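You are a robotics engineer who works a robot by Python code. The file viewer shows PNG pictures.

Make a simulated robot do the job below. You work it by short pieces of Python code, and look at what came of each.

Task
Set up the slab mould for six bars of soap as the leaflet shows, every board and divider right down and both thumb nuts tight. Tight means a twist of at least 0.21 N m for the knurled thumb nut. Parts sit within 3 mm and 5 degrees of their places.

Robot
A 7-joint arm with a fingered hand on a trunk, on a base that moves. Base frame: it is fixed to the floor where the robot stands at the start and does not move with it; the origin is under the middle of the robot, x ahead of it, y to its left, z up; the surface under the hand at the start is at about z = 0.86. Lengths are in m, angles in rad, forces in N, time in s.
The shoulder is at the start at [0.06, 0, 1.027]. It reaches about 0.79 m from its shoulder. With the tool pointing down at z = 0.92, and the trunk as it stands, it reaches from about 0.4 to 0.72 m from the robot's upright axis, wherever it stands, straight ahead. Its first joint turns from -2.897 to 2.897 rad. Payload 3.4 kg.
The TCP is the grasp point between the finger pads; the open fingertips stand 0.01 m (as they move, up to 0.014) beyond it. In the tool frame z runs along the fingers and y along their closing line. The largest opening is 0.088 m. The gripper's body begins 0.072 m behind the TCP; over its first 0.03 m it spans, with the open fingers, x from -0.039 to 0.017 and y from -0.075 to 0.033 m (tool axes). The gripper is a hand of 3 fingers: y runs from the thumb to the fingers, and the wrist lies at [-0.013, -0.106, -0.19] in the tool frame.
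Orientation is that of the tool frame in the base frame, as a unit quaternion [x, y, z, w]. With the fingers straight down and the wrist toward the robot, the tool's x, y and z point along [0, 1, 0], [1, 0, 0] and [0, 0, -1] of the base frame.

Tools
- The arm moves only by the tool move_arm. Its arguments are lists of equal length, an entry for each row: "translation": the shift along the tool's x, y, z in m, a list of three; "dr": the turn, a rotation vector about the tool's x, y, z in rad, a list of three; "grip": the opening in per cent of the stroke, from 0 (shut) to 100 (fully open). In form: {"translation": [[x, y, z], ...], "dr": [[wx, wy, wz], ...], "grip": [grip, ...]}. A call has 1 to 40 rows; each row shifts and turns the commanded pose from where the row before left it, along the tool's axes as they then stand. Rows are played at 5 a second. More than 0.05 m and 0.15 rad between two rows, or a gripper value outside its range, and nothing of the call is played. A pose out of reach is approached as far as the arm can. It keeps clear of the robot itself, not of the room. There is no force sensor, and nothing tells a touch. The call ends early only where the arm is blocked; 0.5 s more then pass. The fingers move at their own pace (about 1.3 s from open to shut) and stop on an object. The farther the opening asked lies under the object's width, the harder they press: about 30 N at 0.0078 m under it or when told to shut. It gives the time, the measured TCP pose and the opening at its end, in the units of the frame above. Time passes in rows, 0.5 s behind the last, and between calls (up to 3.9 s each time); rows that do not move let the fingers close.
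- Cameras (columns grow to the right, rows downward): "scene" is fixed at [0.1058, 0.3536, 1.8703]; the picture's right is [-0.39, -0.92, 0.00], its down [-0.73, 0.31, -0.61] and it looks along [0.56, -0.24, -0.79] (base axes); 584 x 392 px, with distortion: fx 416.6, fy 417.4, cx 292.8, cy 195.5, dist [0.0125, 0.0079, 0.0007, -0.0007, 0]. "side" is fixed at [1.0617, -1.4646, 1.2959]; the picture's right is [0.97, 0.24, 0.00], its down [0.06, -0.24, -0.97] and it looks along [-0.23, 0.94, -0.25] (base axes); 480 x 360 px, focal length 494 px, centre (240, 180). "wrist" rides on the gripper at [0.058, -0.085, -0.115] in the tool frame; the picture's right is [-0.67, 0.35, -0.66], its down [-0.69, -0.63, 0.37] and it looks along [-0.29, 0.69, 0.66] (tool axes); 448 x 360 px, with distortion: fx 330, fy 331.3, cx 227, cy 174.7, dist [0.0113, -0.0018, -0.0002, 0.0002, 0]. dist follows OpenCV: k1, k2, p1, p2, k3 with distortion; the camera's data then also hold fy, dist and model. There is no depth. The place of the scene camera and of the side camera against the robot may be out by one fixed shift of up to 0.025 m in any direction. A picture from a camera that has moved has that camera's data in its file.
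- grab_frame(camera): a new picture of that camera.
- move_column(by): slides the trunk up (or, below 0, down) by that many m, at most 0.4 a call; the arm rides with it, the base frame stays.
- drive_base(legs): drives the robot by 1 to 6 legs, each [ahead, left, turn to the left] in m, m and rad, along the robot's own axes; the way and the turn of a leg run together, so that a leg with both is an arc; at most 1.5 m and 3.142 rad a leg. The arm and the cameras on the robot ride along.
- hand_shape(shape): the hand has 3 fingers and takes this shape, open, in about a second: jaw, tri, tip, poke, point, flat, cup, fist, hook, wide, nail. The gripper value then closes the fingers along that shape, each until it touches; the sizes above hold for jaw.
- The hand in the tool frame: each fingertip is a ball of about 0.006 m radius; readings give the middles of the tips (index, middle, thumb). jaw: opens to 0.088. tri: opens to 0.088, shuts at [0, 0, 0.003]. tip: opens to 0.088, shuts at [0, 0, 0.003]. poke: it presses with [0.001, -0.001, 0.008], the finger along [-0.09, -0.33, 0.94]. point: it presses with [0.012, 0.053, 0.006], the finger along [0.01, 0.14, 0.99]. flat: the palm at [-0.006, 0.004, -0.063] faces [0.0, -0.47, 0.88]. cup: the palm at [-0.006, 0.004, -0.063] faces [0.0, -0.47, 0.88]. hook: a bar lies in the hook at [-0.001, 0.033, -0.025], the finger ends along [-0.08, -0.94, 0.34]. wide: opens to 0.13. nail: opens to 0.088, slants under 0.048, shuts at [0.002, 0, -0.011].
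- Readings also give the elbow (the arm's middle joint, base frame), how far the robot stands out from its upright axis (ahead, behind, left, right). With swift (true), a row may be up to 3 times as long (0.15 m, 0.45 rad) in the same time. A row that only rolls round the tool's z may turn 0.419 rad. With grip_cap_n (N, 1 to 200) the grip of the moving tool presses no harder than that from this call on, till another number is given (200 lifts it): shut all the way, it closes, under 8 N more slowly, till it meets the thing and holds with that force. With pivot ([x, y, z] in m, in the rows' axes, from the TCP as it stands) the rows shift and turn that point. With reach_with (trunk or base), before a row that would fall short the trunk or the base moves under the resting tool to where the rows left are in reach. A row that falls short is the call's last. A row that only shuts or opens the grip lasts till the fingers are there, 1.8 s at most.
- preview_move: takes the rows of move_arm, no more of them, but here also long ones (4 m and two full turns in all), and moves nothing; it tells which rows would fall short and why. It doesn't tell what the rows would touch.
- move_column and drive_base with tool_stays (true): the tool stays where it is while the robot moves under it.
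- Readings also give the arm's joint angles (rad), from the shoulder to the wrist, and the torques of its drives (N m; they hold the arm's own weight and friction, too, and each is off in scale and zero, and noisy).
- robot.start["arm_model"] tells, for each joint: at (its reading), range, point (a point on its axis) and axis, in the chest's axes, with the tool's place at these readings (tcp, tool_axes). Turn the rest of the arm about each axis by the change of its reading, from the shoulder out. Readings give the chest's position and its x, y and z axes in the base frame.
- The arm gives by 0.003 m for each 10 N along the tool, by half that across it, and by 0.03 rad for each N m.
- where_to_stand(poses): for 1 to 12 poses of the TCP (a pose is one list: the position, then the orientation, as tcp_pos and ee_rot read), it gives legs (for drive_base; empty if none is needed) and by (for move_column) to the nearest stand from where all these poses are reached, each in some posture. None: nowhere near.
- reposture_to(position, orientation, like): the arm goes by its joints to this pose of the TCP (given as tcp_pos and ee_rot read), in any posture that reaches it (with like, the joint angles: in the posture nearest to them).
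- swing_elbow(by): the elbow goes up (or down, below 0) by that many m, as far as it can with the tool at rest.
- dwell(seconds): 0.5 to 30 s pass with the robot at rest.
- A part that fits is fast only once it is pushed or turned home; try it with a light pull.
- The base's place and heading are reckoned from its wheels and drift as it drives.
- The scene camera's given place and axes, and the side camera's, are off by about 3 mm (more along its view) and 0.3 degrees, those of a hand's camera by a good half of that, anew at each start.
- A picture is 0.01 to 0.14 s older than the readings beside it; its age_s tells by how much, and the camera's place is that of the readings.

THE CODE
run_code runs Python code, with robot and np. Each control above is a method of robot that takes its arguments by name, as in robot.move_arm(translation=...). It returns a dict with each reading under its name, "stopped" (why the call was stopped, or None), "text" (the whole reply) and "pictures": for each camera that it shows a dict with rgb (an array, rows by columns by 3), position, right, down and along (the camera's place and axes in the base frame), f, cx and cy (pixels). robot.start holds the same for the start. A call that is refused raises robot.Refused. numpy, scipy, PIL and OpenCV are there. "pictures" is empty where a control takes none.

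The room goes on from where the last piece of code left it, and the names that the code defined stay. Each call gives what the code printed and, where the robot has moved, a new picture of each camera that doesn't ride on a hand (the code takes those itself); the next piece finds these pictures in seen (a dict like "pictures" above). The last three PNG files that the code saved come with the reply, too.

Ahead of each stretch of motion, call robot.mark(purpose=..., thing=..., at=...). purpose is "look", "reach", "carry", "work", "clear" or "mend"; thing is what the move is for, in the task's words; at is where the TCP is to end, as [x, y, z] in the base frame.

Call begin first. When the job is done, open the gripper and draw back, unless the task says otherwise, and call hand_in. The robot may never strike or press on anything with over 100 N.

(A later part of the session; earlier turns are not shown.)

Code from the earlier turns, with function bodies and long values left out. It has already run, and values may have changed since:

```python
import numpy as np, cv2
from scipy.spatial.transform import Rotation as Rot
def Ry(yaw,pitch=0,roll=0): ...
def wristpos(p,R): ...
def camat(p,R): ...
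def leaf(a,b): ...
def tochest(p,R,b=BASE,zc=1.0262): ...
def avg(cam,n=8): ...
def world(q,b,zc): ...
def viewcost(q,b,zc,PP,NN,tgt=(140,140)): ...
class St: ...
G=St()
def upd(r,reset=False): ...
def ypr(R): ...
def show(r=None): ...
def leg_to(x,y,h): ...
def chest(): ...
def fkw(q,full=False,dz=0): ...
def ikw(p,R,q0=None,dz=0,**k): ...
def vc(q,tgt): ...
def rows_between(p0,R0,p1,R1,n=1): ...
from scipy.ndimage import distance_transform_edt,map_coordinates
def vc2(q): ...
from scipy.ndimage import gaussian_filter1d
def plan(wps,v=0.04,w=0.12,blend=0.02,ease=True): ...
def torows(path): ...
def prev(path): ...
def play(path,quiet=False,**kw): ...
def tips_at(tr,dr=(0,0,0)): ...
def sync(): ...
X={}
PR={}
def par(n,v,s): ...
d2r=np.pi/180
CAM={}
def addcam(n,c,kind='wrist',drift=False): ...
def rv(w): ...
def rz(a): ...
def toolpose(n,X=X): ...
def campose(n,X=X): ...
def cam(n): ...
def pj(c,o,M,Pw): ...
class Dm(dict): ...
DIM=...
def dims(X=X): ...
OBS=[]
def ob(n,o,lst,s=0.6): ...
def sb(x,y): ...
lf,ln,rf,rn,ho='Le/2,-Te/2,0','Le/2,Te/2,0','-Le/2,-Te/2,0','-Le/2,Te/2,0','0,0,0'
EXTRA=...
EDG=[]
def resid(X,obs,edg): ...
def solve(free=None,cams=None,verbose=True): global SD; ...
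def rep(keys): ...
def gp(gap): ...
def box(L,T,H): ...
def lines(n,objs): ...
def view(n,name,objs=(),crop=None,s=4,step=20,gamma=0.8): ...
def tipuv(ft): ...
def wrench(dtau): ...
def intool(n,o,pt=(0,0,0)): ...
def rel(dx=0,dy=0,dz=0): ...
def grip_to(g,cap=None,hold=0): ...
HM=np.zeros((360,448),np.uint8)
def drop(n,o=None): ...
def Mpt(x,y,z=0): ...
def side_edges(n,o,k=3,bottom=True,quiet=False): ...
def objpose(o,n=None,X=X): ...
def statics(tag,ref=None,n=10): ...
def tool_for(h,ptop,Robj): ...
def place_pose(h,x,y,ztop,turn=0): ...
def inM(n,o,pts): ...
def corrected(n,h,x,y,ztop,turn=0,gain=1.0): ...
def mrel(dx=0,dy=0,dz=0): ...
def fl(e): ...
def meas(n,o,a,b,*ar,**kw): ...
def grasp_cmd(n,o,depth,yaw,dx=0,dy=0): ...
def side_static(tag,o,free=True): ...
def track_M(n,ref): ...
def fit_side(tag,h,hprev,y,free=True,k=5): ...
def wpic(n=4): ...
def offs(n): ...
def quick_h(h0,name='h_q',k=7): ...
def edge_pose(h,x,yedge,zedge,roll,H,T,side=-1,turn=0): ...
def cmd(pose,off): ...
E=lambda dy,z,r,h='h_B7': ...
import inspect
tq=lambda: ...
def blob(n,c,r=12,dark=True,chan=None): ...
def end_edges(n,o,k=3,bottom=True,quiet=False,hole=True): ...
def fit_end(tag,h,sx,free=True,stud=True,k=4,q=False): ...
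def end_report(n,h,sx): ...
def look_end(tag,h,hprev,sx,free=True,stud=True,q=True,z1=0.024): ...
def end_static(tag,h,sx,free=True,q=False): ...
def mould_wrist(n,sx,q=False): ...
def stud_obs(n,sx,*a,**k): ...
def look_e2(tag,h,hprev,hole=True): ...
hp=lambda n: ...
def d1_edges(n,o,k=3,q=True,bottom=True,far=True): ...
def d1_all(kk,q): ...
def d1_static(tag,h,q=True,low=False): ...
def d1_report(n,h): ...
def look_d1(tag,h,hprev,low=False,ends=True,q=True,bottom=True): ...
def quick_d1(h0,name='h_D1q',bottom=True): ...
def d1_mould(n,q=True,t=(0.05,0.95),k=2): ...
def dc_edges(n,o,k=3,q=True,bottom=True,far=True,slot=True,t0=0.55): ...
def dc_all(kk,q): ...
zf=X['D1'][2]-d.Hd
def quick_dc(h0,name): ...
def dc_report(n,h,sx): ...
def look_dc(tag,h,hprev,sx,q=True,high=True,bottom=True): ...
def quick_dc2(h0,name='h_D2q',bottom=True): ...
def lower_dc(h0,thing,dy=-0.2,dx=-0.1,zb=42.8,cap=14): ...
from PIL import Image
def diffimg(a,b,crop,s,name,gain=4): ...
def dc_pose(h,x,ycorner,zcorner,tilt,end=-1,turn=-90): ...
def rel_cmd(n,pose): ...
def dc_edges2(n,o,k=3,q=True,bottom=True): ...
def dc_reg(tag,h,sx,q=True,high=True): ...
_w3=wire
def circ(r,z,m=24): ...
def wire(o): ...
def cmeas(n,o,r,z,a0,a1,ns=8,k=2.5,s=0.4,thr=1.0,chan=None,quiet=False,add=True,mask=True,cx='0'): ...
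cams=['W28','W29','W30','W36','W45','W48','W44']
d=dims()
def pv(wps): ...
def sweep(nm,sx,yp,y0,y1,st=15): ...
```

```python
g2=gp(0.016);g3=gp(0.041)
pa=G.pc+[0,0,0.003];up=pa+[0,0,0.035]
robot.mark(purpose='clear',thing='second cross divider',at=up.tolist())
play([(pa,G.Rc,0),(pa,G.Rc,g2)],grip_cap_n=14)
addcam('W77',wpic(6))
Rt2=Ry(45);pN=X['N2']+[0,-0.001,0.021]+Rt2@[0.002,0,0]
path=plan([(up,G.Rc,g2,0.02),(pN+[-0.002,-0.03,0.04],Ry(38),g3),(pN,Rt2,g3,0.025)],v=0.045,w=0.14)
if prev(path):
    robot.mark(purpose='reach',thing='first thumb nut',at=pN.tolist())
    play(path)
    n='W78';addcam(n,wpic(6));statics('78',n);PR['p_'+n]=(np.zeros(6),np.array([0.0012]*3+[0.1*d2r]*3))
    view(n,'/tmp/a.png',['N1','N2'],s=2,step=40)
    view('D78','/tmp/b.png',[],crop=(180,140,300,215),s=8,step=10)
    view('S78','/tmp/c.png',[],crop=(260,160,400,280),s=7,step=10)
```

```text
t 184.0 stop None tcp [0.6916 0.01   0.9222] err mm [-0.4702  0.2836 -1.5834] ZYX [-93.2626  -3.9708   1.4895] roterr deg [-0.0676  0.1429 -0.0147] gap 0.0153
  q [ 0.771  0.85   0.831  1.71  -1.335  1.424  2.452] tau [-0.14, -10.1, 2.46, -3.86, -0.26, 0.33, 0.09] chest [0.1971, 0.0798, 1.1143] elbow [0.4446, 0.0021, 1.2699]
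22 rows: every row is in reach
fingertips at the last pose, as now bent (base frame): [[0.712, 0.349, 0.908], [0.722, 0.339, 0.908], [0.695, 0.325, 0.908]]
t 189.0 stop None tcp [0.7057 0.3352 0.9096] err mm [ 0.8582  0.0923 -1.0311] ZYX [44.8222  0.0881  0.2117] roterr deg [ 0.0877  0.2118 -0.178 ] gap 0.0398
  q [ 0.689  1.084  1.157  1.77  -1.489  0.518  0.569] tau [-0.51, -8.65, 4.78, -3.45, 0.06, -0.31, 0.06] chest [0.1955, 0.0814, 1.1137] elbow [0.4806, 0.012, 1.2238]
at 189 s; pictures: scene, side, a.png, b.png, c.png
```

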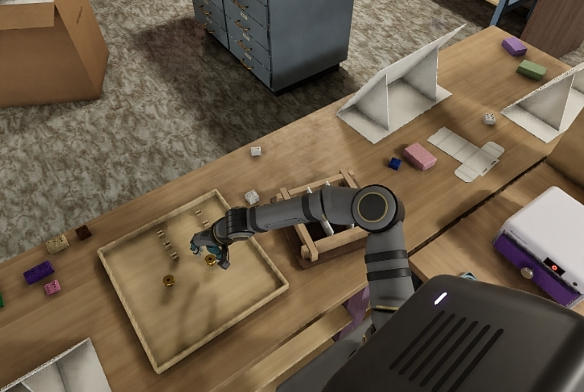

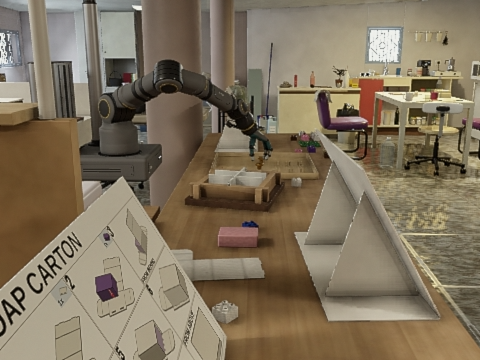

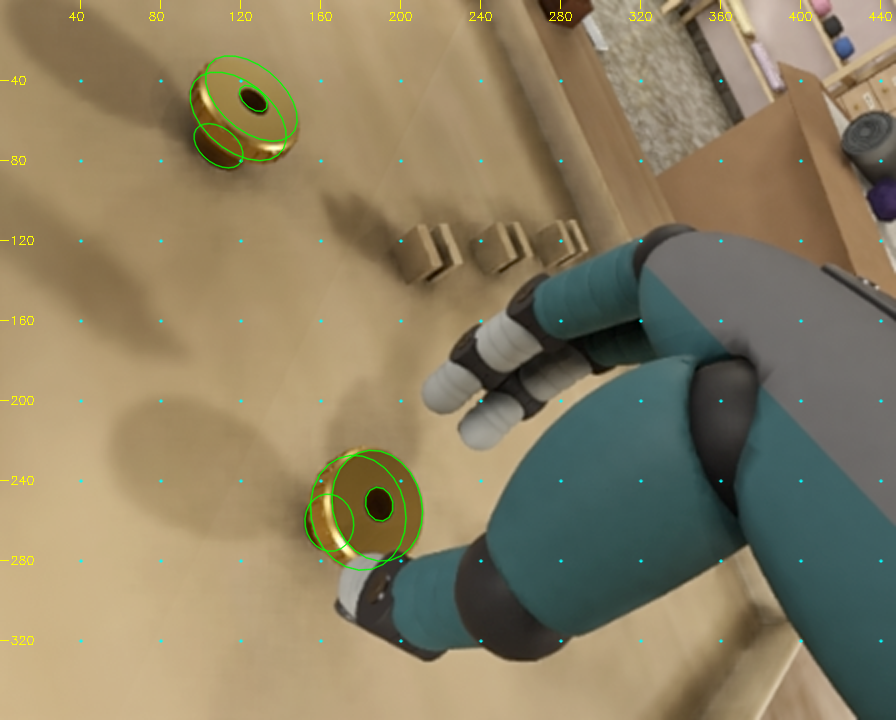

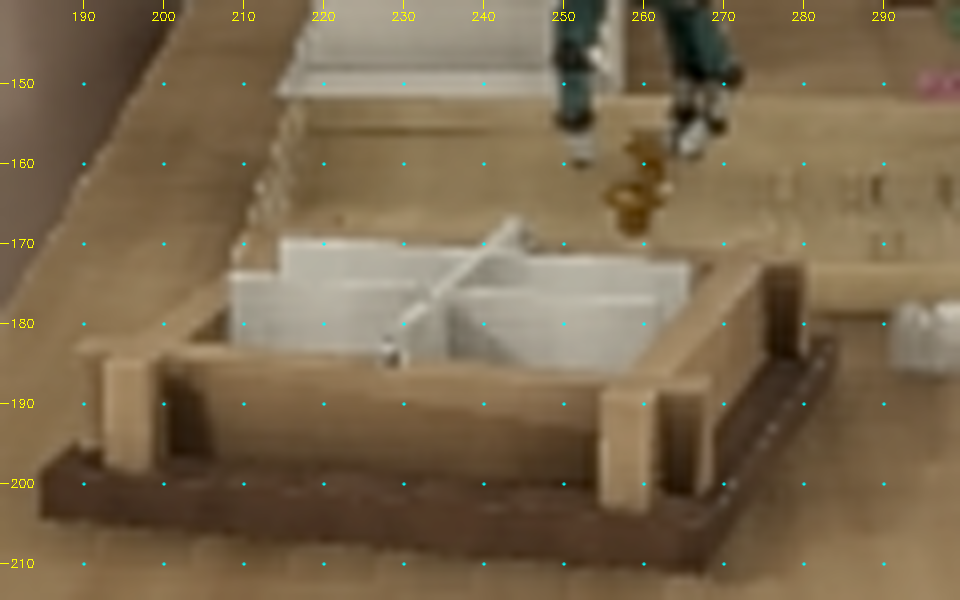

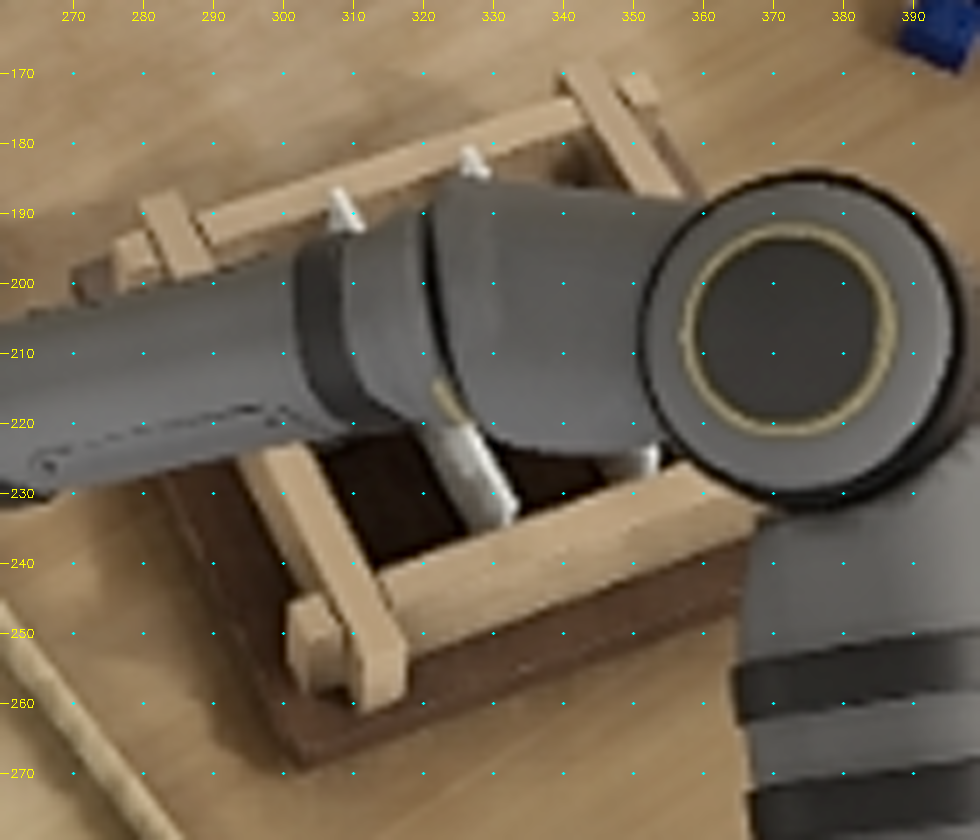

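```python
def nut_edges(n,o,k=3,q=True,boss=True,top=(100,215)):
    drop(n,o);kw=dict(k=k,quiet=q)
    cmeas(n,o,'Rh','0',0,330,12,s=0.3,**kw)
    cmeas(n,o,'Rn-Cc','-Cc*0.2',*top,8,chan=[0.5,0.5,-1],s=0.6,**kw)
    if boss: cmeas(n,o,'Rb','-Hn',-60,60,7,s=0.5,**kw)
n='W78'
for kk in (4,2):
    nut_edges(n,'N2',k=kk,q=kk>2);nut_edges(n,'N1',k=kk,q=kk>2);solve(['p_'+n],[n])
rep(['p_'+n]);print(intool(n,'N2'))
def goto_intool(n,o,target,pt=(0,0,0),Rt_=None):
    p,R=toolpose(n);po,Ro=objpose(o,n);Rt_=R if Rt_ is None else Rt_
    return rel_cmd(n,(po+Ro@np.array(pt)-Rt_@np.array(target)/1000,Rt_))
pg,Rg=goto_intool(n,'N2',(-1.8,-0.8,-1.6),Rt_=Ry(45))
robot.mark(purpose='reach',thing='first thumb nut',at=pg.tolist())
play(plan([(pg+[0,0,0.012],Rg),(pg,Rg)],v=0.01,blend=0.004))
n='W79';addcam(n,wpic(6));PR['p_'+n]=(np.zeros(6),np.array([0.0012]*3+[0.1*d2r]*3))
for kk in (5,3,2):
    nut_edges(n,'N2',k=kk,q=kk>2);nut_edges(n,'N1',k=kk,q=kk>2);solve(['p_'+n],[n])
rep(['p_'+n]);print(intool(n,'N2'),G.r['fingertips'])
view(n,'/tmp/a.png',['N1','N2'],crop=(150,170,290,320),s=6,step=10)
```

```text
rms 1.84 n 41 it 2
W78 N2 Rh 0 [0.1, 0.2, 0.1, 0.2, 0.1]
W78 N2 Rn-Cc -Cc*0.2 [-0.6, 1.0]
W78 N2 Rb -Hn [0.4, -1.8, 0.4, 0.2, 0.3, 0.5, 1.1]
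W78 N1 Rh 0 [-0.0, 0.1, 0.2, 0.0, 0.1, -0.1, -0.1, -0.1, 0.0, 0.0, 0.0, 0.0]
W78 N1 Rn-Cc -Cc*0.2 [1.2, 0.3, 0.5, 0.3, 0.3, 0.5, 0.6, 0.3]
W78 N1 Rb -Hn [0.5, 0.1, 0.1, 0.1, 0.0, 0.0, 0.2]
rms 0.93 n 41 it 1
p_W78 [-0.54, 0.04, 1.05, 0.02, -0.01, 0.06] ± [0.16, 0.1, 0.22, 0.08, 0.1, 0.07]
[-1.4711 -0.0769 21.4165]
t 190.3 stop None tcp [0.7059 0.3378 0.8876] err mm [ 0.8042  1.9249 -0.0123] ZYX [44.8222  0.0881  0.2117] roterr deg [ 0.1542  0.2739 -0.2575] gap 0.0398
  q [ 0.66   1.126  1.112  1.756 -1.567  0.492  0.621] tau [-0.56, -8.86, 4.63, -3.09, -0.05, -0.46, 0.12] chest [0.1956, 0.0814, 1.114] elbow [0.4877, 0.0178, 1.2137]
rms 1.68 n 32 it 2
rms 0.54 n 32 it 1
W79 N2 Rh 0 [0.1, -0.1]
W79 N2 Rn-Cc -Cc*0.2 []
W79 N2 Rb -Hn [0.5, 0.2, 0.1]
W79 N1 Rh 0 [-0.0, -0.0, 0.1, 0.0, 0.0, -0.1, -0.2, -0.2, 0.1, 0.0, -0.1, 0.1]
W79 N1 Rn-Cc -Cc*0.2 [0.5, 0.3, 0.5, 0.5, 0.5, 0.5, 0.5, 0.6]
W79 N1 Rb -Hn [0.4, 0.2, 0.2, 0.1, 0.0, 0.3, 0.3]
rms 0.54 n 32 it 0
p_W79 [-0.66, -0.78, 0.83, -0.03, -0.01, 0.06] ± [0.2, 0.13, 0.2, 0.09, 0.1, 0.08]
[-1.8124 -1.967  -0.635 ] [[0.0051, 0.0265, 0.0037], [-0.009, 0.027, 0.0041], [-0.0003, -0.0269, 0.0015]]
at 190 s; pictures: scene, side, a.png
```

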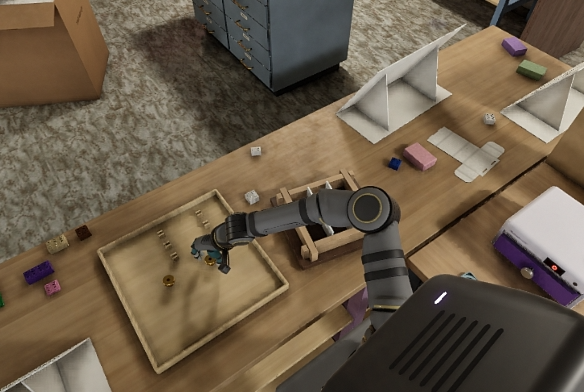

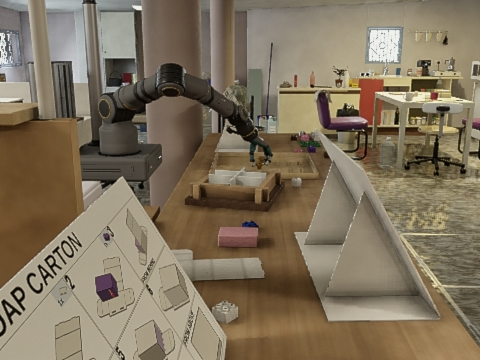

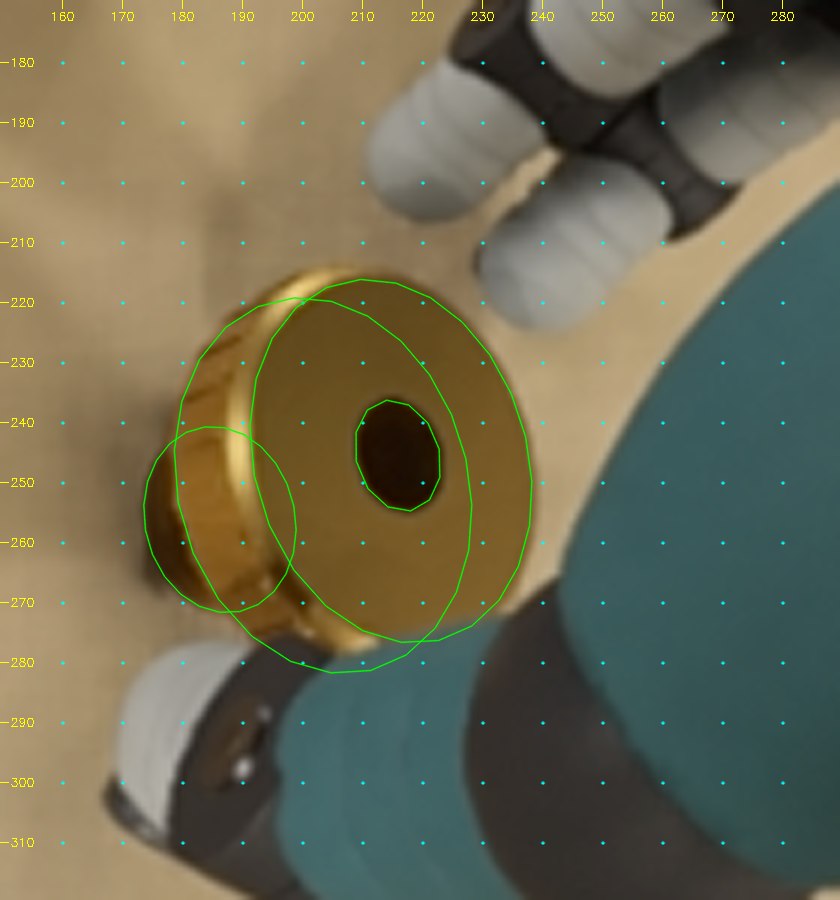

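```python
def nut_edges(n,o,k=3,q=True,boss=True,top=None):
    drop(n,o);kw=dict(k=k,quiet=q,mask=False)
    cmeas(n,o,'Rh','0',0,330,12,s=0.3,**kw)
    cmeas(n,o,'Rn-Cc*0.6','-Cc*0.2',*(top or TOPA),6,chan=[0.5,0.5,-1],s=0.6,**kw)
    cmeas(n,o,'Rn-Cc*0.5','-Tn+Cc*0.5',*LOWA,5,s=0.6,**kw)
    if boss: cmeas(n,o,'Rb','-Hn',*BOSA,5,s=0.5,**kw)
TOPA=(200,235);LOWA=(25,70);BOSA=(-10,35)
c0,_=campose('W79');p,R=objpose('N2');v=c0-p;a_=np.arctan2(v[1],v[0])
for a in range(0,360,45): print(a,pj(CAM['W79']['c'],*campose('W79'),(p+0.0136*np.array([np.cos(a_+np.radians(a)),np.sin(a_+np.radians(a)),0]))[None])[0].round(0),end='; ')
p1=rel(0,-1.2,1.3)
robot.mark(purpose='reach',thing='first thumb nut',at=p1.tolist())
play([(p1,G.Rc,gp(0.036)),(p1,G.Rc,0)],grip_cap_n=10)
n='W80';addcam(n,wpic(6));par('h_N2',np.r_[-0.0018,-0.0008,-0.0019,0,0,0],[0.0015,0.0015,0.001,0.05,0.05,0.001]);print(G.r['fingertips'])
view(n,'/tmp/a.png',['h_N2'],crop=(150,170,290,320),s=6,step=10)
```

```text
0 [193. 253.]; 45 [207. 273.]; 90 [226. 275.]; 135 [237. 260.]; 180 [236. 238.]; 225 [224. 221.]; 270 [206. 217.]; 315 [193. 229.]; t 191.8 stop None tcp [0.7056 0.3368 0.8859] err mm [ 1.3502  1.7761 -0.4124] ZYX [44.8222  0.0881  0.2117] roterr deg [ 0.1542  0.2739 -0.2575] gap 0.0227
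  q [ 0.661  1.124  1.107  1.761 -1.576  0.485  0.63 ] tau [-0.17, -9.13, 5.05, -3.15, -0.01, -0.43, 0.08] chest [0.1956, 0.0814, 1.114] elbow [0.4877, 0.0178, 1.2137]
[[0.0054, 0.0165, 0.003], [-0.0097, 0.0172, 0.0028], [0.0003, -0.0194, 0.0022]]
at 192 s; pictures: scene, side, a.png
```

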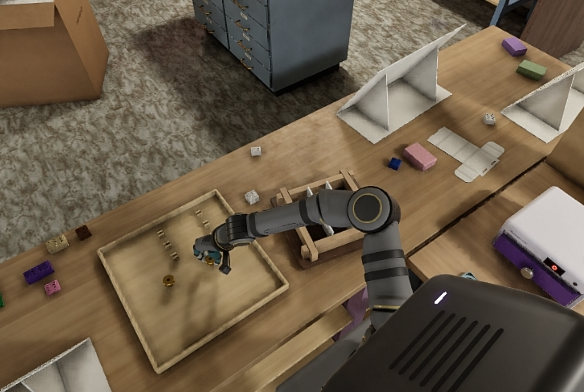

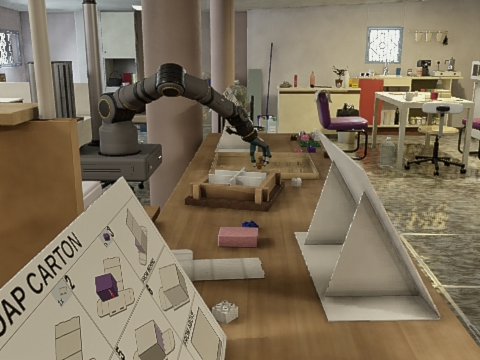

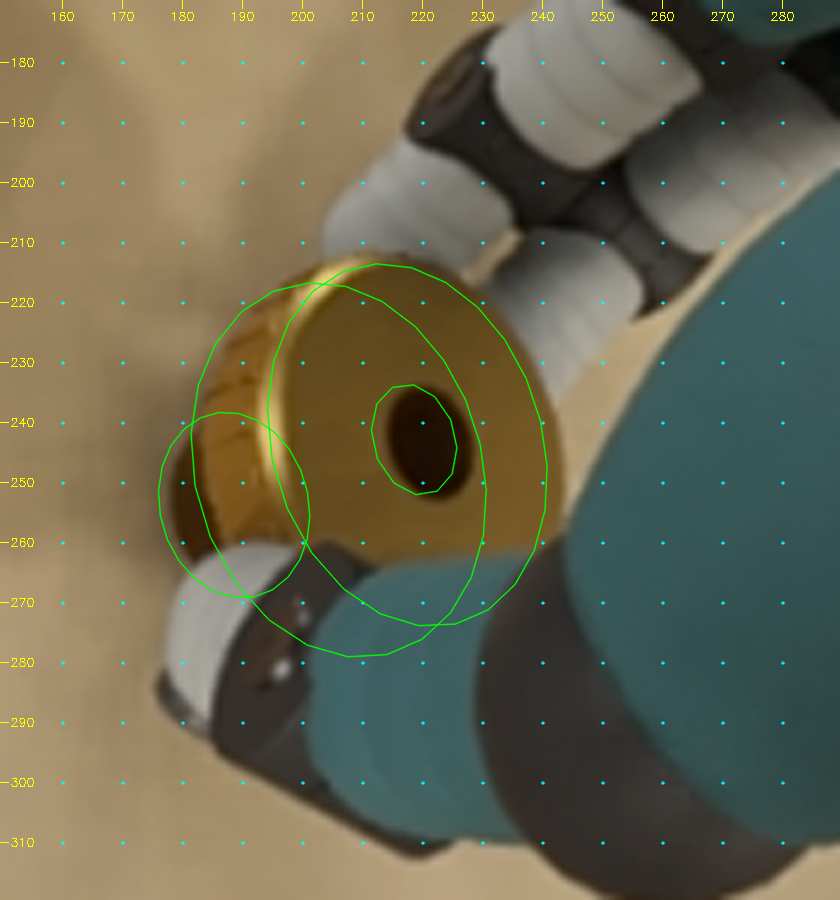

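```python
TOPA=(150,250);LOWA=(-80,-25);BOSA=(-20,12)
n='W80';h='h_N2'
for kk in (5,3,2): nut_edges(n,h,k=kk,q=kk>2);solve([h],[n],kk==2)
rep([h])
def nut_pose(h,sx,zbot,yaw,level=True):
    """tool pose with the nut's bottom centre on the stud's axis, zbot over the base"""
    v=X[h];ax=rv(v[3:6])@[0,0,1.];R=Ry(yaw)
    if level: R=R@Rot.align_vectors([[0,0,1.]],[ax])[0].as_matrix()
    return Mpt(sx*d.Ns,0,zbot)-R@(v[:3]+ax*d.Hn),R
ph,Rh=nut_pose(h,1,d.Hst+0.017,120,level=False);ph=ph-[-0.0005,0.001,0];print(ph)
up=G.pc+[0,0,0.04]
path=plan([(up,G.Rc,0,0.02),(np.r_[G.pc[:2]+[0,-0.06],0.985],Ry(62)),(np.r_[ph[0],ph[1]+0.015,0.985],Ry(117)),(ph,Rh,0,0.02)],v=0.04,w=0.12)
if prev(path+[(ph+[0,0,-0.025],Ry(y),0) for y in range(120,-136,-15)]):
    robot.mark(purpose='carry',thing='first thumb nut',at=ph.tolist())
    play(path,grip_cap_n=10)
    n='W81';addcam(n,wpic(8));statics('81',n);h='h_N2a';par(h,X['h_N2'].copy(),[0.0015,0.0015,0.001,0.05,0.05,0.001])
    for kk in (5,3,2): nut_edges(n,h,k=kk,q=kk>2);solve([h],[n],kk==2)
    rep([h])
    view(n,'/tmp/a.png',[h,'E2m','D1m'],s=2,step=40)
    view('D81','/tmp/b.png',[h],crop=(215,135,275,185),s=16,step=10)
    view('S81','/tmp/c.png',[h],crop=(270,185,330,240),s=16,step=10)
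```

```text
W80 h_N2 Rh 0 [-0.0, -0.0, 0.1, 0.2, 0.1, 0.2, 0.2, 0.1, 0.1, 0.1, 0.1, 0.0]
W80 h_N2 Rn-Cc*0.6 -Cc*0.2 [2.1, -0.6, -0.4, -0.2, -0.7, 0.2]
W80 h_N2 Rn-Cc*0.5 -Tn+Cc*0.5 [1.6, -0.9, 1.2, 0.8, 0.5]
W80 h_N2 Rb -Hn [0.2, 0.0, -0.0, -0.1, -0.2]
rms 1.09 n 28 it 1
h_N2 [-2.11, -1.42, -3.72, 0.02, -0.11, -0.0] ± [0.26, 0.35, 0.47, 0.68, 0.85, 0.06]
[0.711  0.0764 0.9657]
34 rows: every row is in reach
fingertips at the last pose, as now bent (base frame): [[0.703, 0.062, 0.938], [0.692, 0.071, 0.938], [0.724, 0.09, 0.939]]
t 195.7 stop None tcp [0.7104 0.0781 0.967 ] err mm [-0.579   1.6737  1.2646] ZYX [119.6557  -0.1987   0.3029] roterr deg [ 0.0217  0.3616 -0.3438] gap 0.0231
  q [ 0.97   1.497  1.604  1.026 -0.883  1.772 -1.723] tau [-0.19, -12.34, 4.69, -1.02, 0.57, 0.08, 0.1] chest [0.1957, 0.0809, 1.1142] elbow [0.4667, -0.06, 1.1349]
W81 h_N2a Rh 0 [0.3, 0.3, 0.1, -0.2, 0.0, 0.2, 0.3, 0.1, 0.1, -0.1, 0.1, 0.1]
W81 h_N2a Rn-Cc*0.6 -Cc*0.2 [1.8, 0.6, 0.4, 0.4, 2.1, -0.3]
W81 h_N2a Rn-Cc*0.5 -Tn+Cc*0.5 [0.5, 0.3, -0.4, -1.1, -0.2]
W81 h_N2a Rb -Hn [1.7, 1.5, 0.5, 0.0, 0.1]
rms 1.28 n 28 it 4
h_N2a [-0.93, -3.61, -6.34, 1.79, 3.63, -0.0] ± [0.24, 0.33, 0.45, 0.66, 0.85, 0.06]
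at 196 s; pictures: scene, side, a.png, b.png, c.png
```

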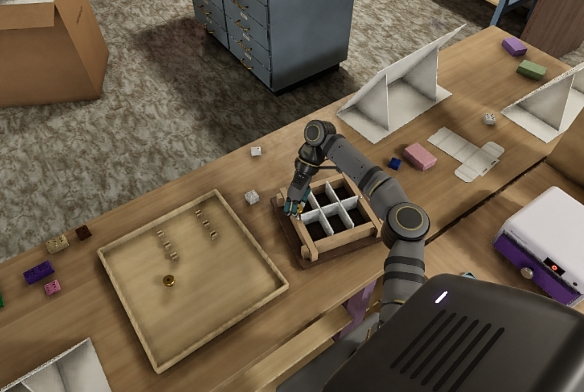

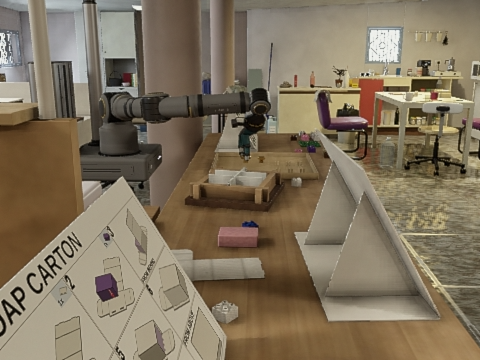

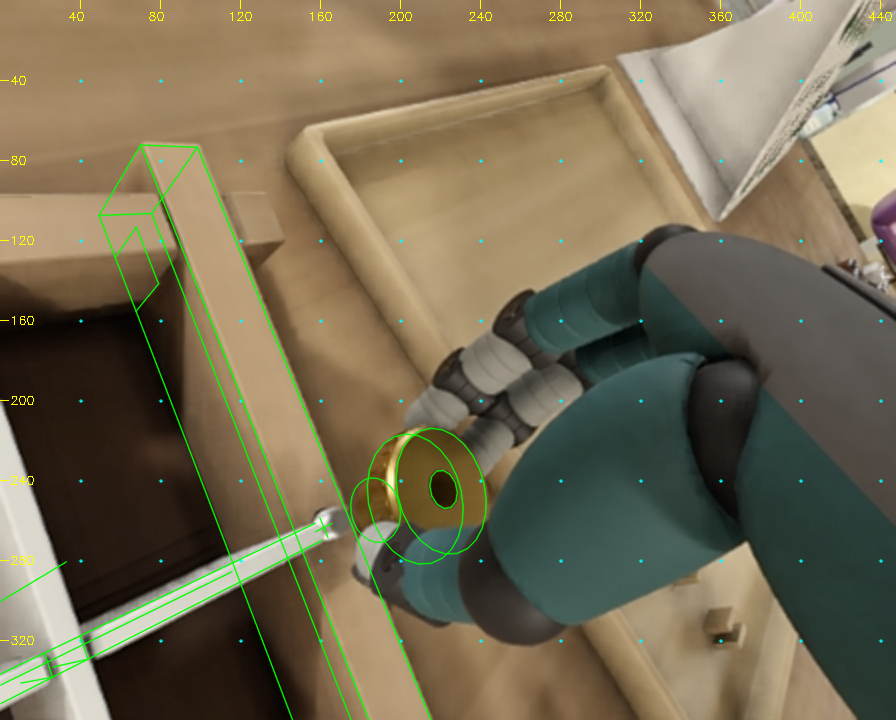

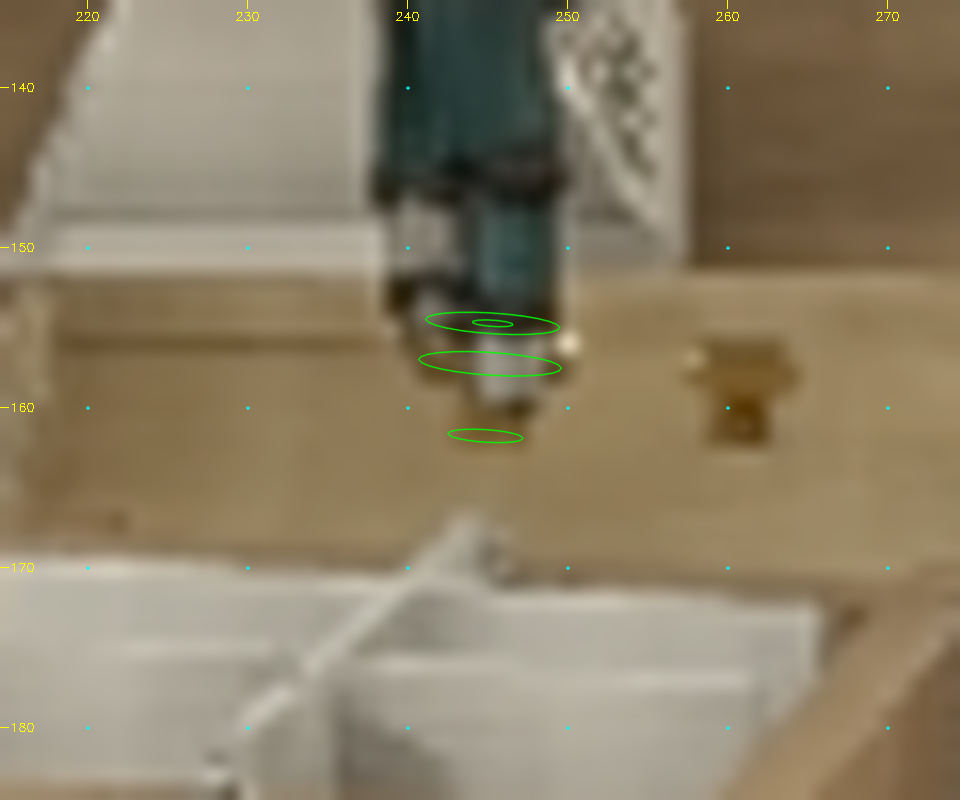

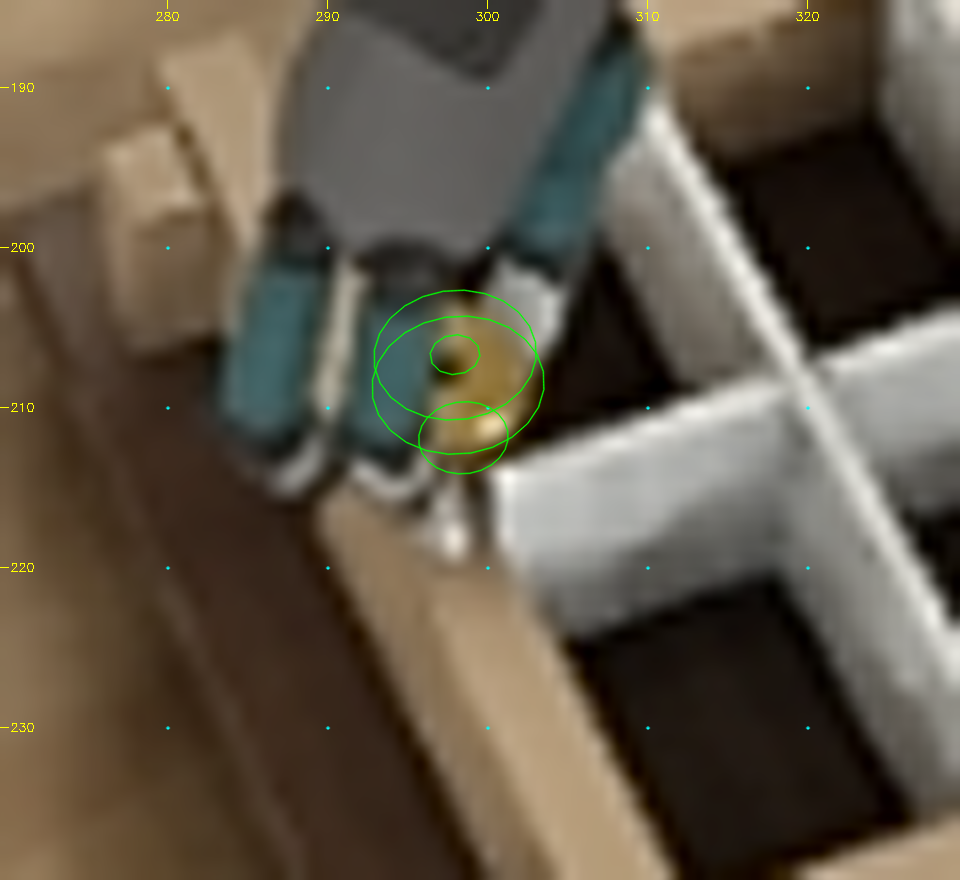

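```python
print(G.r['fingertips'])
def pair(ns,crop,s,name,objs=None,gamma=0.7):
    ims=[]
    for i,n_ in enumerate(ns):
        view(n_,'/tmp/_t.png',objs[i] if objs else [],crop=crop,s=s,step=10,gamma=gamma);ims.append(Image.open('/tmp/_t.png').convert('RGB').copy())
    W_=Image.new('RGB',(sum(i.width for i in ims),ims[0].height));x=0
    for i in ims: W_.paste(i,(x,0));x+=i.width
    import os;os.remove('/tmp/_t.png');W_.save(name)
pair(['W80','W81'],(150,200,255,290),7,'/tmp/a.png')
```

```text
[[0.0058, 0.015, 0.0033], [-0.0093, 0.0156, 0.0034], [0.0003, -0.0194, 0.0022]]
at 196 s; pictures: a.png
```

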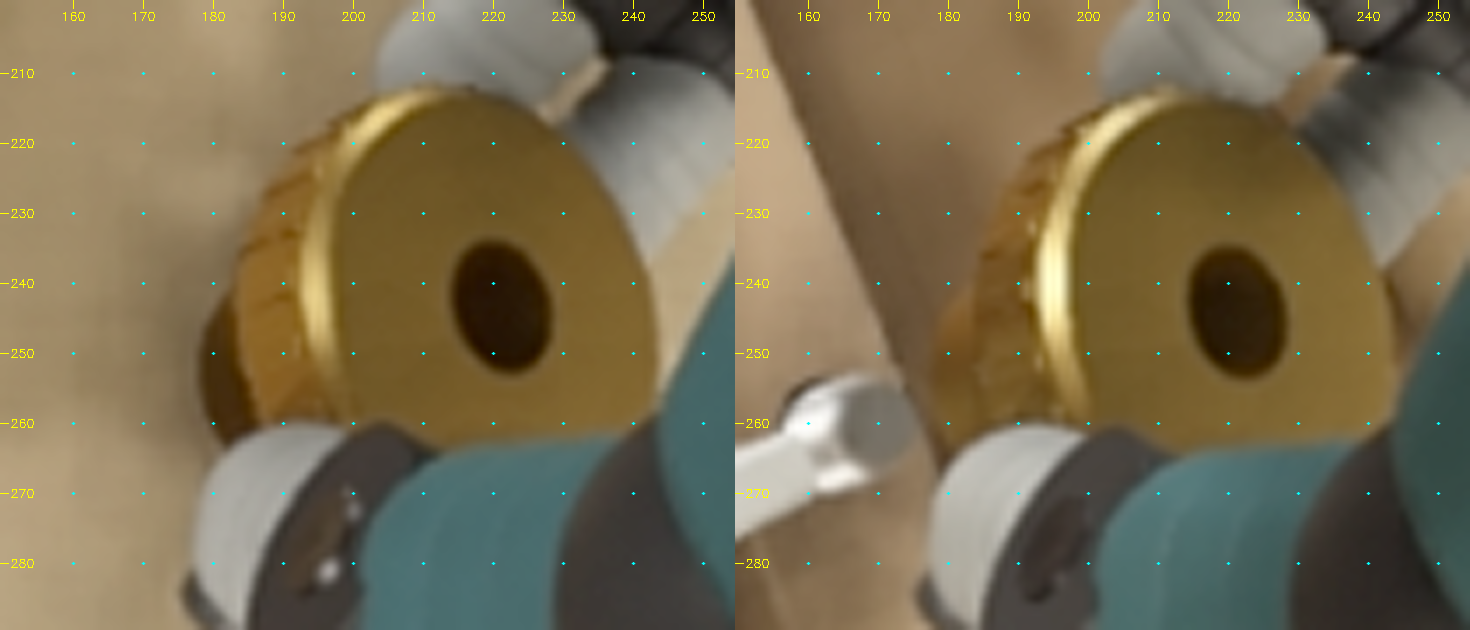

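```python
def nut_fit(n,h,z0=-0.0022,sz=0.0003,q=True,tilt=0.012):
    par(h,[-0.0028,-0.0007,z0,0,0,0],[0.0015,0.0015,sz,tilt,tilt,0.001])
    for kk in (6,3,2):
        drop(n,h);cmeas(n,h,'Rh','0',0,330,12,s=0.3,k=kk,quiet=q or kk>2,mask=False)
        if kk<6: cmeas(n,h,'Rb','-Hn',-20,12,5,s=0.5,k=2,quiet=q or kk>2,mask=False,chan=[0.3,0.3,-1],thr=0.5)
        solve([h],[n],False)
def stud_reg(n,sx,q=True,top=True,ranges=None):
    E='E2m' if sx>0 else 'E1m'
    for o in(E,'D1m','M'): drop(n,o)
    for (a,b) in ranges or [(0.55,0.85),(0.25,0.4)]: meas(n,E,'-Le/2,-Te/2,0','Le/2,-Te/2,0',a,b,k=3,ns=7,s=0.5,thr=1,quiet=q)
    t=(0.72,0.95) if sx>0 else (0.05,0.28)
    for s_ in(1,-1): meas(n,'D1m',f'-Ld/2,{s_}*Td/2,0',f'Ld/2,{s_}*Td/2,0',*t,k=2.5,ns=7,s=0.5,quiet=q)
    if top: cmeas(n,'M','0.00285','Hst',100,260,6,k=2.5,s=0.4,quiet=q,cx=f'{sx}*Ns',mask=False)
def nut_report(n,h,sx):
    e=inM(n,h,[[0,0,-d.Hn],[0,0,0]])-[sx*d.Ns*1000,0,0];print('nut bottom, top\n',e.round(2),offs(n))
n='W81';h='h_N2a';nut_fit(n,h,q=False);rep([h]);PR['p_'+n]=(np.zeros(6),np.array([0.0015]*3+[0.12*d2r]*3))
for it in range(2): stud_reg(n,1,q=it==0);solve(['p_'+n],[n])
rep(['p_'+n]);nut_report(n,h,1)
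_w4=wire
def wire(o):
    if o=='Ms': return [(a.replace('(',f'({sx}*Ns/{1})+(',0) if False else f'{sx}*Ns+'+a,f'{sx}*Ns+'+b) for sx in(1,-1) for r_,z in(('0.00285','Hst'),('0.0037','He')) for a,b in circ(r_,z,12)]
    return _w4(o)
X['Ms']=X['M'];PR['Ms']=PR['M']
view(n,'/tmp/a.png',[h,'Ms','E2m'],crop=(130,200,255,300),s=9,step=10)
```

```text
W81 h_N2a Rh 0 [0.0, 0.2, 0.2, 0.2, 0.3, 0.3, 0.3, 0.2, 0.4, 0.2, 0.2, -0.1]
W81 h_N2a Rb -Hn [0.4, 0.6]
h_N2a [-3.03, -0.78, -2.48, 0.2, 0.58, -0.0] ± [0.17, 0.22, 0.28, 0.59, 0.56, 0.06]
rms 1.54 n 45 it 3
W81 E2m -Le/2,-Te/2,0 | Le/2,-Te/2,0 [-0.1, -0.1, 0.0, 0.1, 0.1, 0.2, 0.2]
W81 E2m -Le/2,-Te/2,0 | Le/2,-Te/2,0 [-0.5, -0.4, -0.3, -0.4]
W81 D1m -Ld/2,1*Td/2,0 | Ld/2,1*Td/2,0 [-0.1, -0.3, -0.3, -0.5, -0.5, -1.9]
W81 D1m -Ld/2,-1*Td/2,0 | Ld/2,-1*Td/2,0 [1.4, 1.3, 1.0, 0.9, 0.8, 0.8, 0.5]
W81 M 0.00285 Hst [-0.5, 1.0, 0.3, 2.4, 0.3]
rms 1.54 n 43 it 2
p_W81 [-0.19, 0.34, -1.87, 0.06, -0.1, -0.01] ± [0.13, 0.83, 1.18, 0.12, 0.11, 0.08]
nut bottom, top
 [[ 2.02 -0.94 62.64]
 [ 2.15 -1.18 85.84]] (array([ 0.0003,  0.0022, -0.0007]), array([ 0.0026,  0.0034, -0.0061]))
at 196 s; pictures: a.png
```

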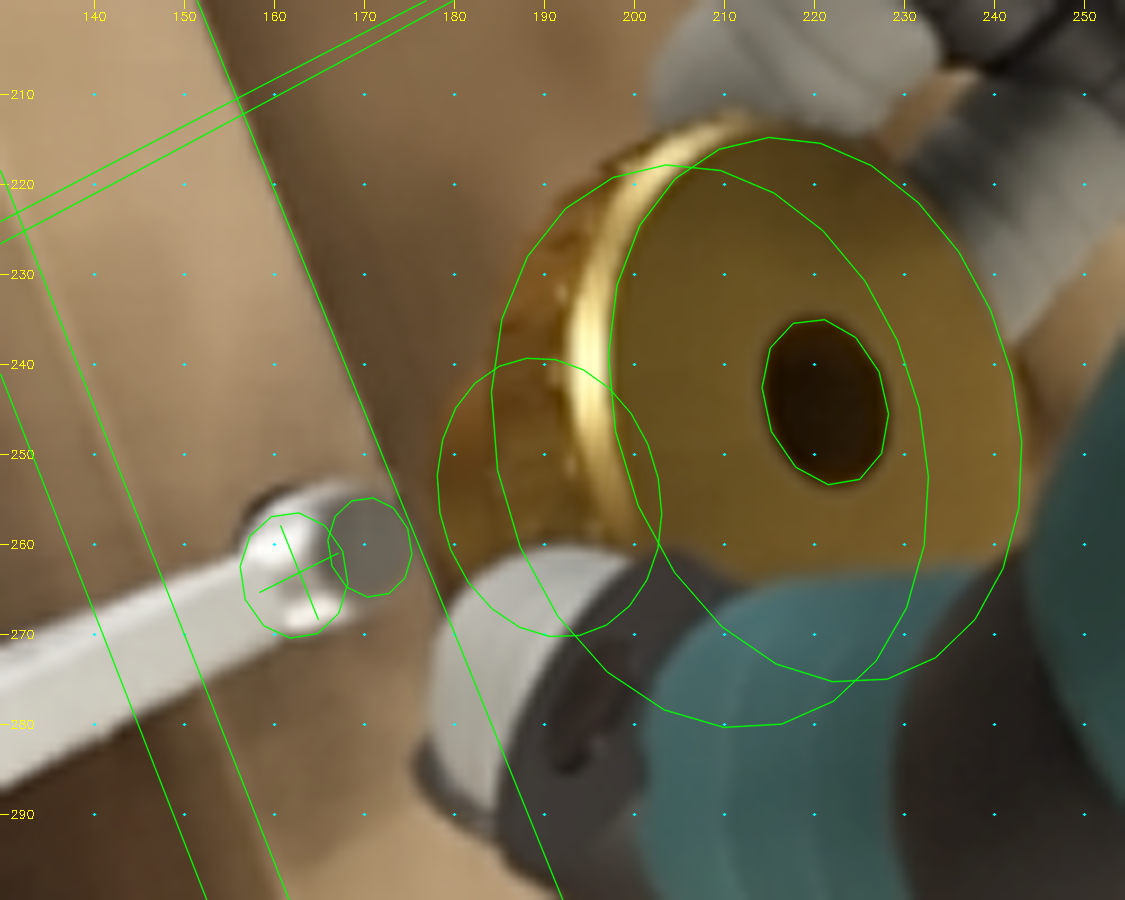

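```python
def zprior(n,sz=0.0005,z=0.0):
    p,R=CAM[n]['tool'];pc0,Rc0=CAM[n]['c']['cmd'];m=np.zeros(6);m[2]=(pc0[2]+z-p[2])*0.6;PR['p_'+n]=(m,np.array([0.0015,0.0015,sz]+[0.12*d2r]*3))
zprior(n);solve(['p_'+n],[n]);nut_report(n,h,1)
pc_,Rc_=rel_cmd(n,nut_pose(h,1,d.Hst+0.0025,120));print((pc_-G.pc)*1000,ypr(Rc_))
robot.mark(purpose='carry',thing='first thumb nut',at=pc_.tolist())
play(plan([(pc_+[0,0,0.005],Rc_),(pc_,Rc_)],v=0.006,w=0.04,blend=0.002),grip_cap_n=10)
def look_nut(tag,h,sx,top=False,q=True,z0=-0.0022,sz=0.0003,ranges=None,zp=True):
    n='W'+tag;addcam(n,wpic(8));statics(tag,n);nut_fit(n,h,z0,sz,q=q)
    PR['p_'+n]=(np.zeros(6),np.array([0.0015,0.0015,0.0007]+[0.12*d2r]*3))
    if zp: zprior(n)
    for it in range(2): stud_reg(n,sx,q=q or it==0,top=top,ranges=ranges);solve(['p_'+n],[n],it==1)
    rep([h,'p_'+n]);nut_report(n,h,sx)
look_nut('82','h_N2b',1,q=False)
view('W82','/tmp/a.png',['h_N2b','Ms','E2m'],crop=(130,200,255,300),s=9,step=10)
view('D82','/tmp/b.png',['h_N2b'],crop=(215,135,275,185),s=16,step=10)
```

```text
rms 1.56 n 43 it 1
nut bottom, top
 [[ 1.38 -0.89 63.57]
 [ 1.51 -1.13 86.77]] (array([0.0002, 0.0015, 0.0002]), array([ 0.0026,  0.0034, -0.006 ]))
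[ -1.1264  -1.4915 -13.4777] [120.3443   0.035   -0.6758]
t 196.9 stop None tcp [0.7085 0.0755 0.9543] err mm [-1.3526  0.5652  2.0423] ZYX [120.1284   0.0085  -0.4722] roterr deg [-0.0796  0.1892 -0.216 ] gap 0.0231
  q [ 0.993  1.557  1.632  1.061 -0.948  1.756 -1.731] tau [0.31, -11.62, 5.06, -0.4, 0.53, 0.21, 0.12] chest [0.196, 0.0794, 1.1203] elbow [0.466, -0.0643, 1.1264]
W82 h_N2b Rh 0 [0.1, 0.2, 0.2, 0.2, 0.2, 0.2, 0.3, 0.2, 0.3, 0.2, 0.2, -0.1]
W82 h_N2b Rb -Hn [0.2, 0.3, 0.3, 0.4, 0.0]
W82 E2m -Le/2,-Te/2,0 | Le/2,-Te/2,0 [0.1, 0.1, 0.1, -0.0, -0.0, 0.0, 0.3]
W82 E2m -Le/2,-Te/2,0 | Le/2,-Te/2,0 [-0.1, -0.2, -0.2]
W82 D1m -Ld/2,1*Td/2,0 | Ld/2,1*Td/2,0 [-0.5, -0.6, -0.7, -1.0, -1.0, -1.2]
W82 D1m -Ld/2,-1*Td/2,0 | Ld/2,-1*Td/2,0 [1.1, 0.9, 0.7, 0.5, 0.5, 0.3, 0.2]
rms 0.98 n 40 it 1
h_N2b [-3.05, -0.8, -2.48, 0.35, 0.55, 0.0] ± [-0.0, -0.0, -0.0, 0.0, 0.0, 0.0]
p_W82 [0.23, -0.16, -1.33, 0.01, -0.06, 0.06] ± [0.1, 0.39, 0.48, 0.12, 0.11, 0.09]
nut bottom, top
 [[-0.09  0.57 50.37]
 [ 0.02  0.66 73.57]] (array([-0.0005,  0.0015,  0.0004]), array([ 0.0001,  0.0014, -0.0029]))
at 197 s; pictures: scene, side, a.png, b.png
```

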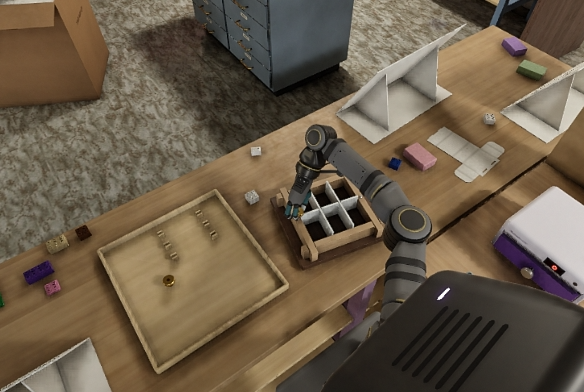

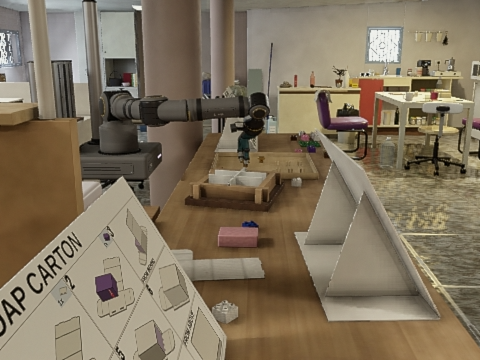

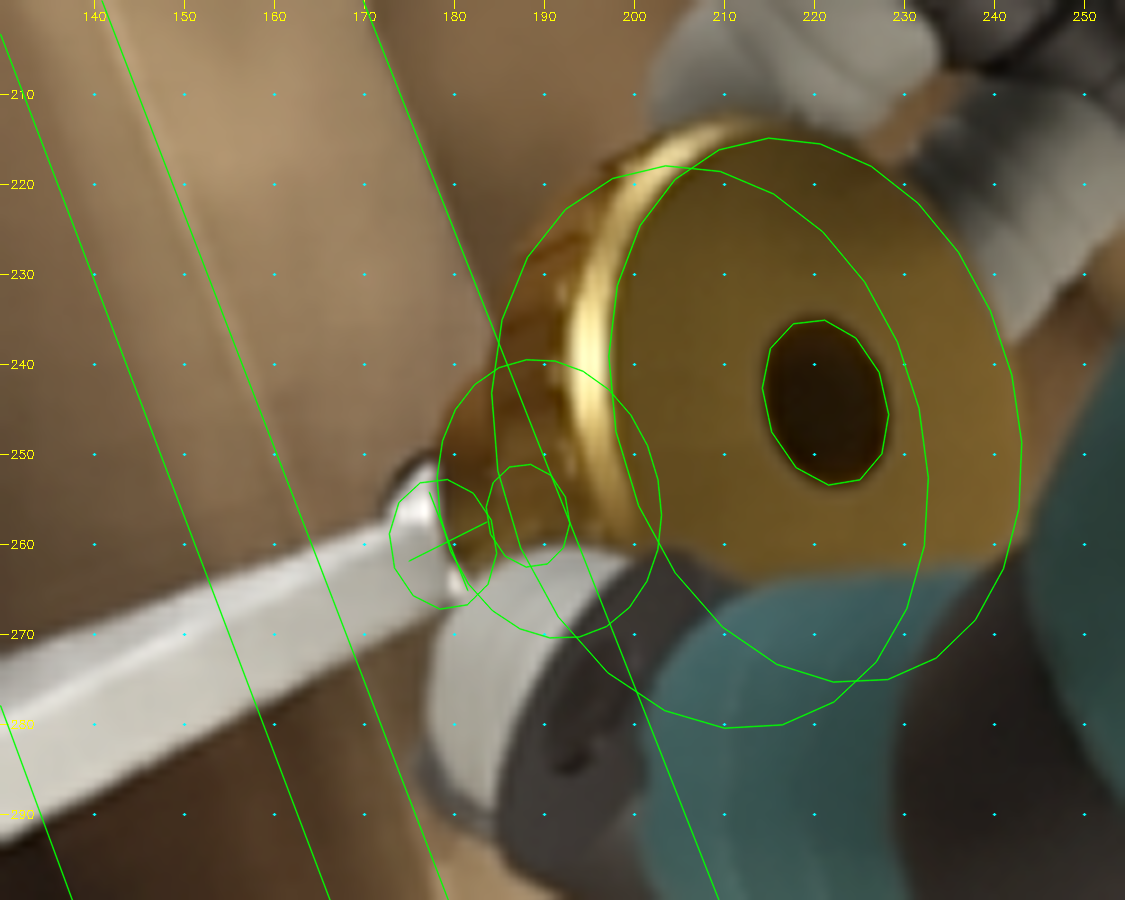

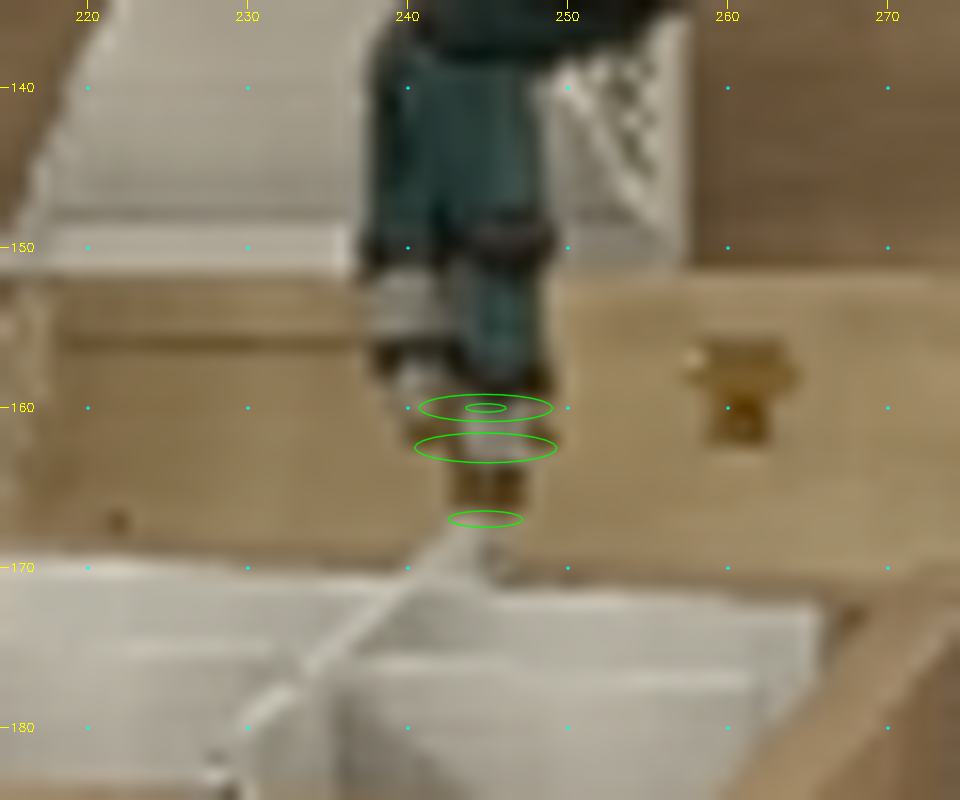

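```python
t0=tq();pc_=mrel(0,0,-5.5)
robot.mark(purpose='carry',thing='first thumb nut',at=pc_.tolist())
play(plan([(pc_,G.Rc)],v=0.003),grip_cap_n=10);print(wrench(tq()-t0).round(2))
look_nut('83','h_N2c',1,z0=-0.0028,sz=0.001,zp=False)
print(blob('W82',(221,244),14)[0],blob('W83',(221,244),14)[0],G.r['fingertips'])
view('W83','/tmp/a.png',['h_N2c','Ms','E2m'],crop=(130,200,255,300),s=9,step=10)
```

```text
t 197.7 stop None tcp [0.7089 0.0758 0.9527] err mm [-0.9526  0.8652  5.9423] ZYX [120.1289  -0.0724  -0.6126] roterr deg [ 0.0609  0.1087 -0.2154] gap 0.0234
  q [ 0.993  1.559  1.63   1.061 -0.948  1.752 -1.733] tau [0.04, -9.86, 3.0, -0.47, 0.01, -0.01, 0.03] chest [0.1956, 0.0795, 1.1204] elbow [0.466, -0.0643, 1.1264]
[-2.03 -0.13  5.82  0.14 -0.35 -0.19]
rms 0.92 n 40 it 1
h_N2c [-2.64, -1.44, -4.56, 0.97, 1.04, -0.0] ± [-0.0, -0.0, -0.0, 0.0, 0.0, -0.0]
p_W83 [0.52, -0.04, -0.4, 0.01, -0.04, 0.06] ± [0.11, 0.52, 0.65, 0.12, 0.11, 0.09]
nut bottom, top
 [[-1.24  0.82 51.93]
 [-0.84  0.9  75.12]] (array([-0.0007,  0.0015,  0.0054]), array([ 0.001 ,  0.0003, -0.0023]))
[221.2607 244.2171] [223.0944 243.7277] [[0.0058, 0.015, 0.0033], [-0.0093, 0.0156, 0.0034], [0.0003, -0.0194, 0.0022]]
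at 198 s; pictures: scene, side, a.png
```

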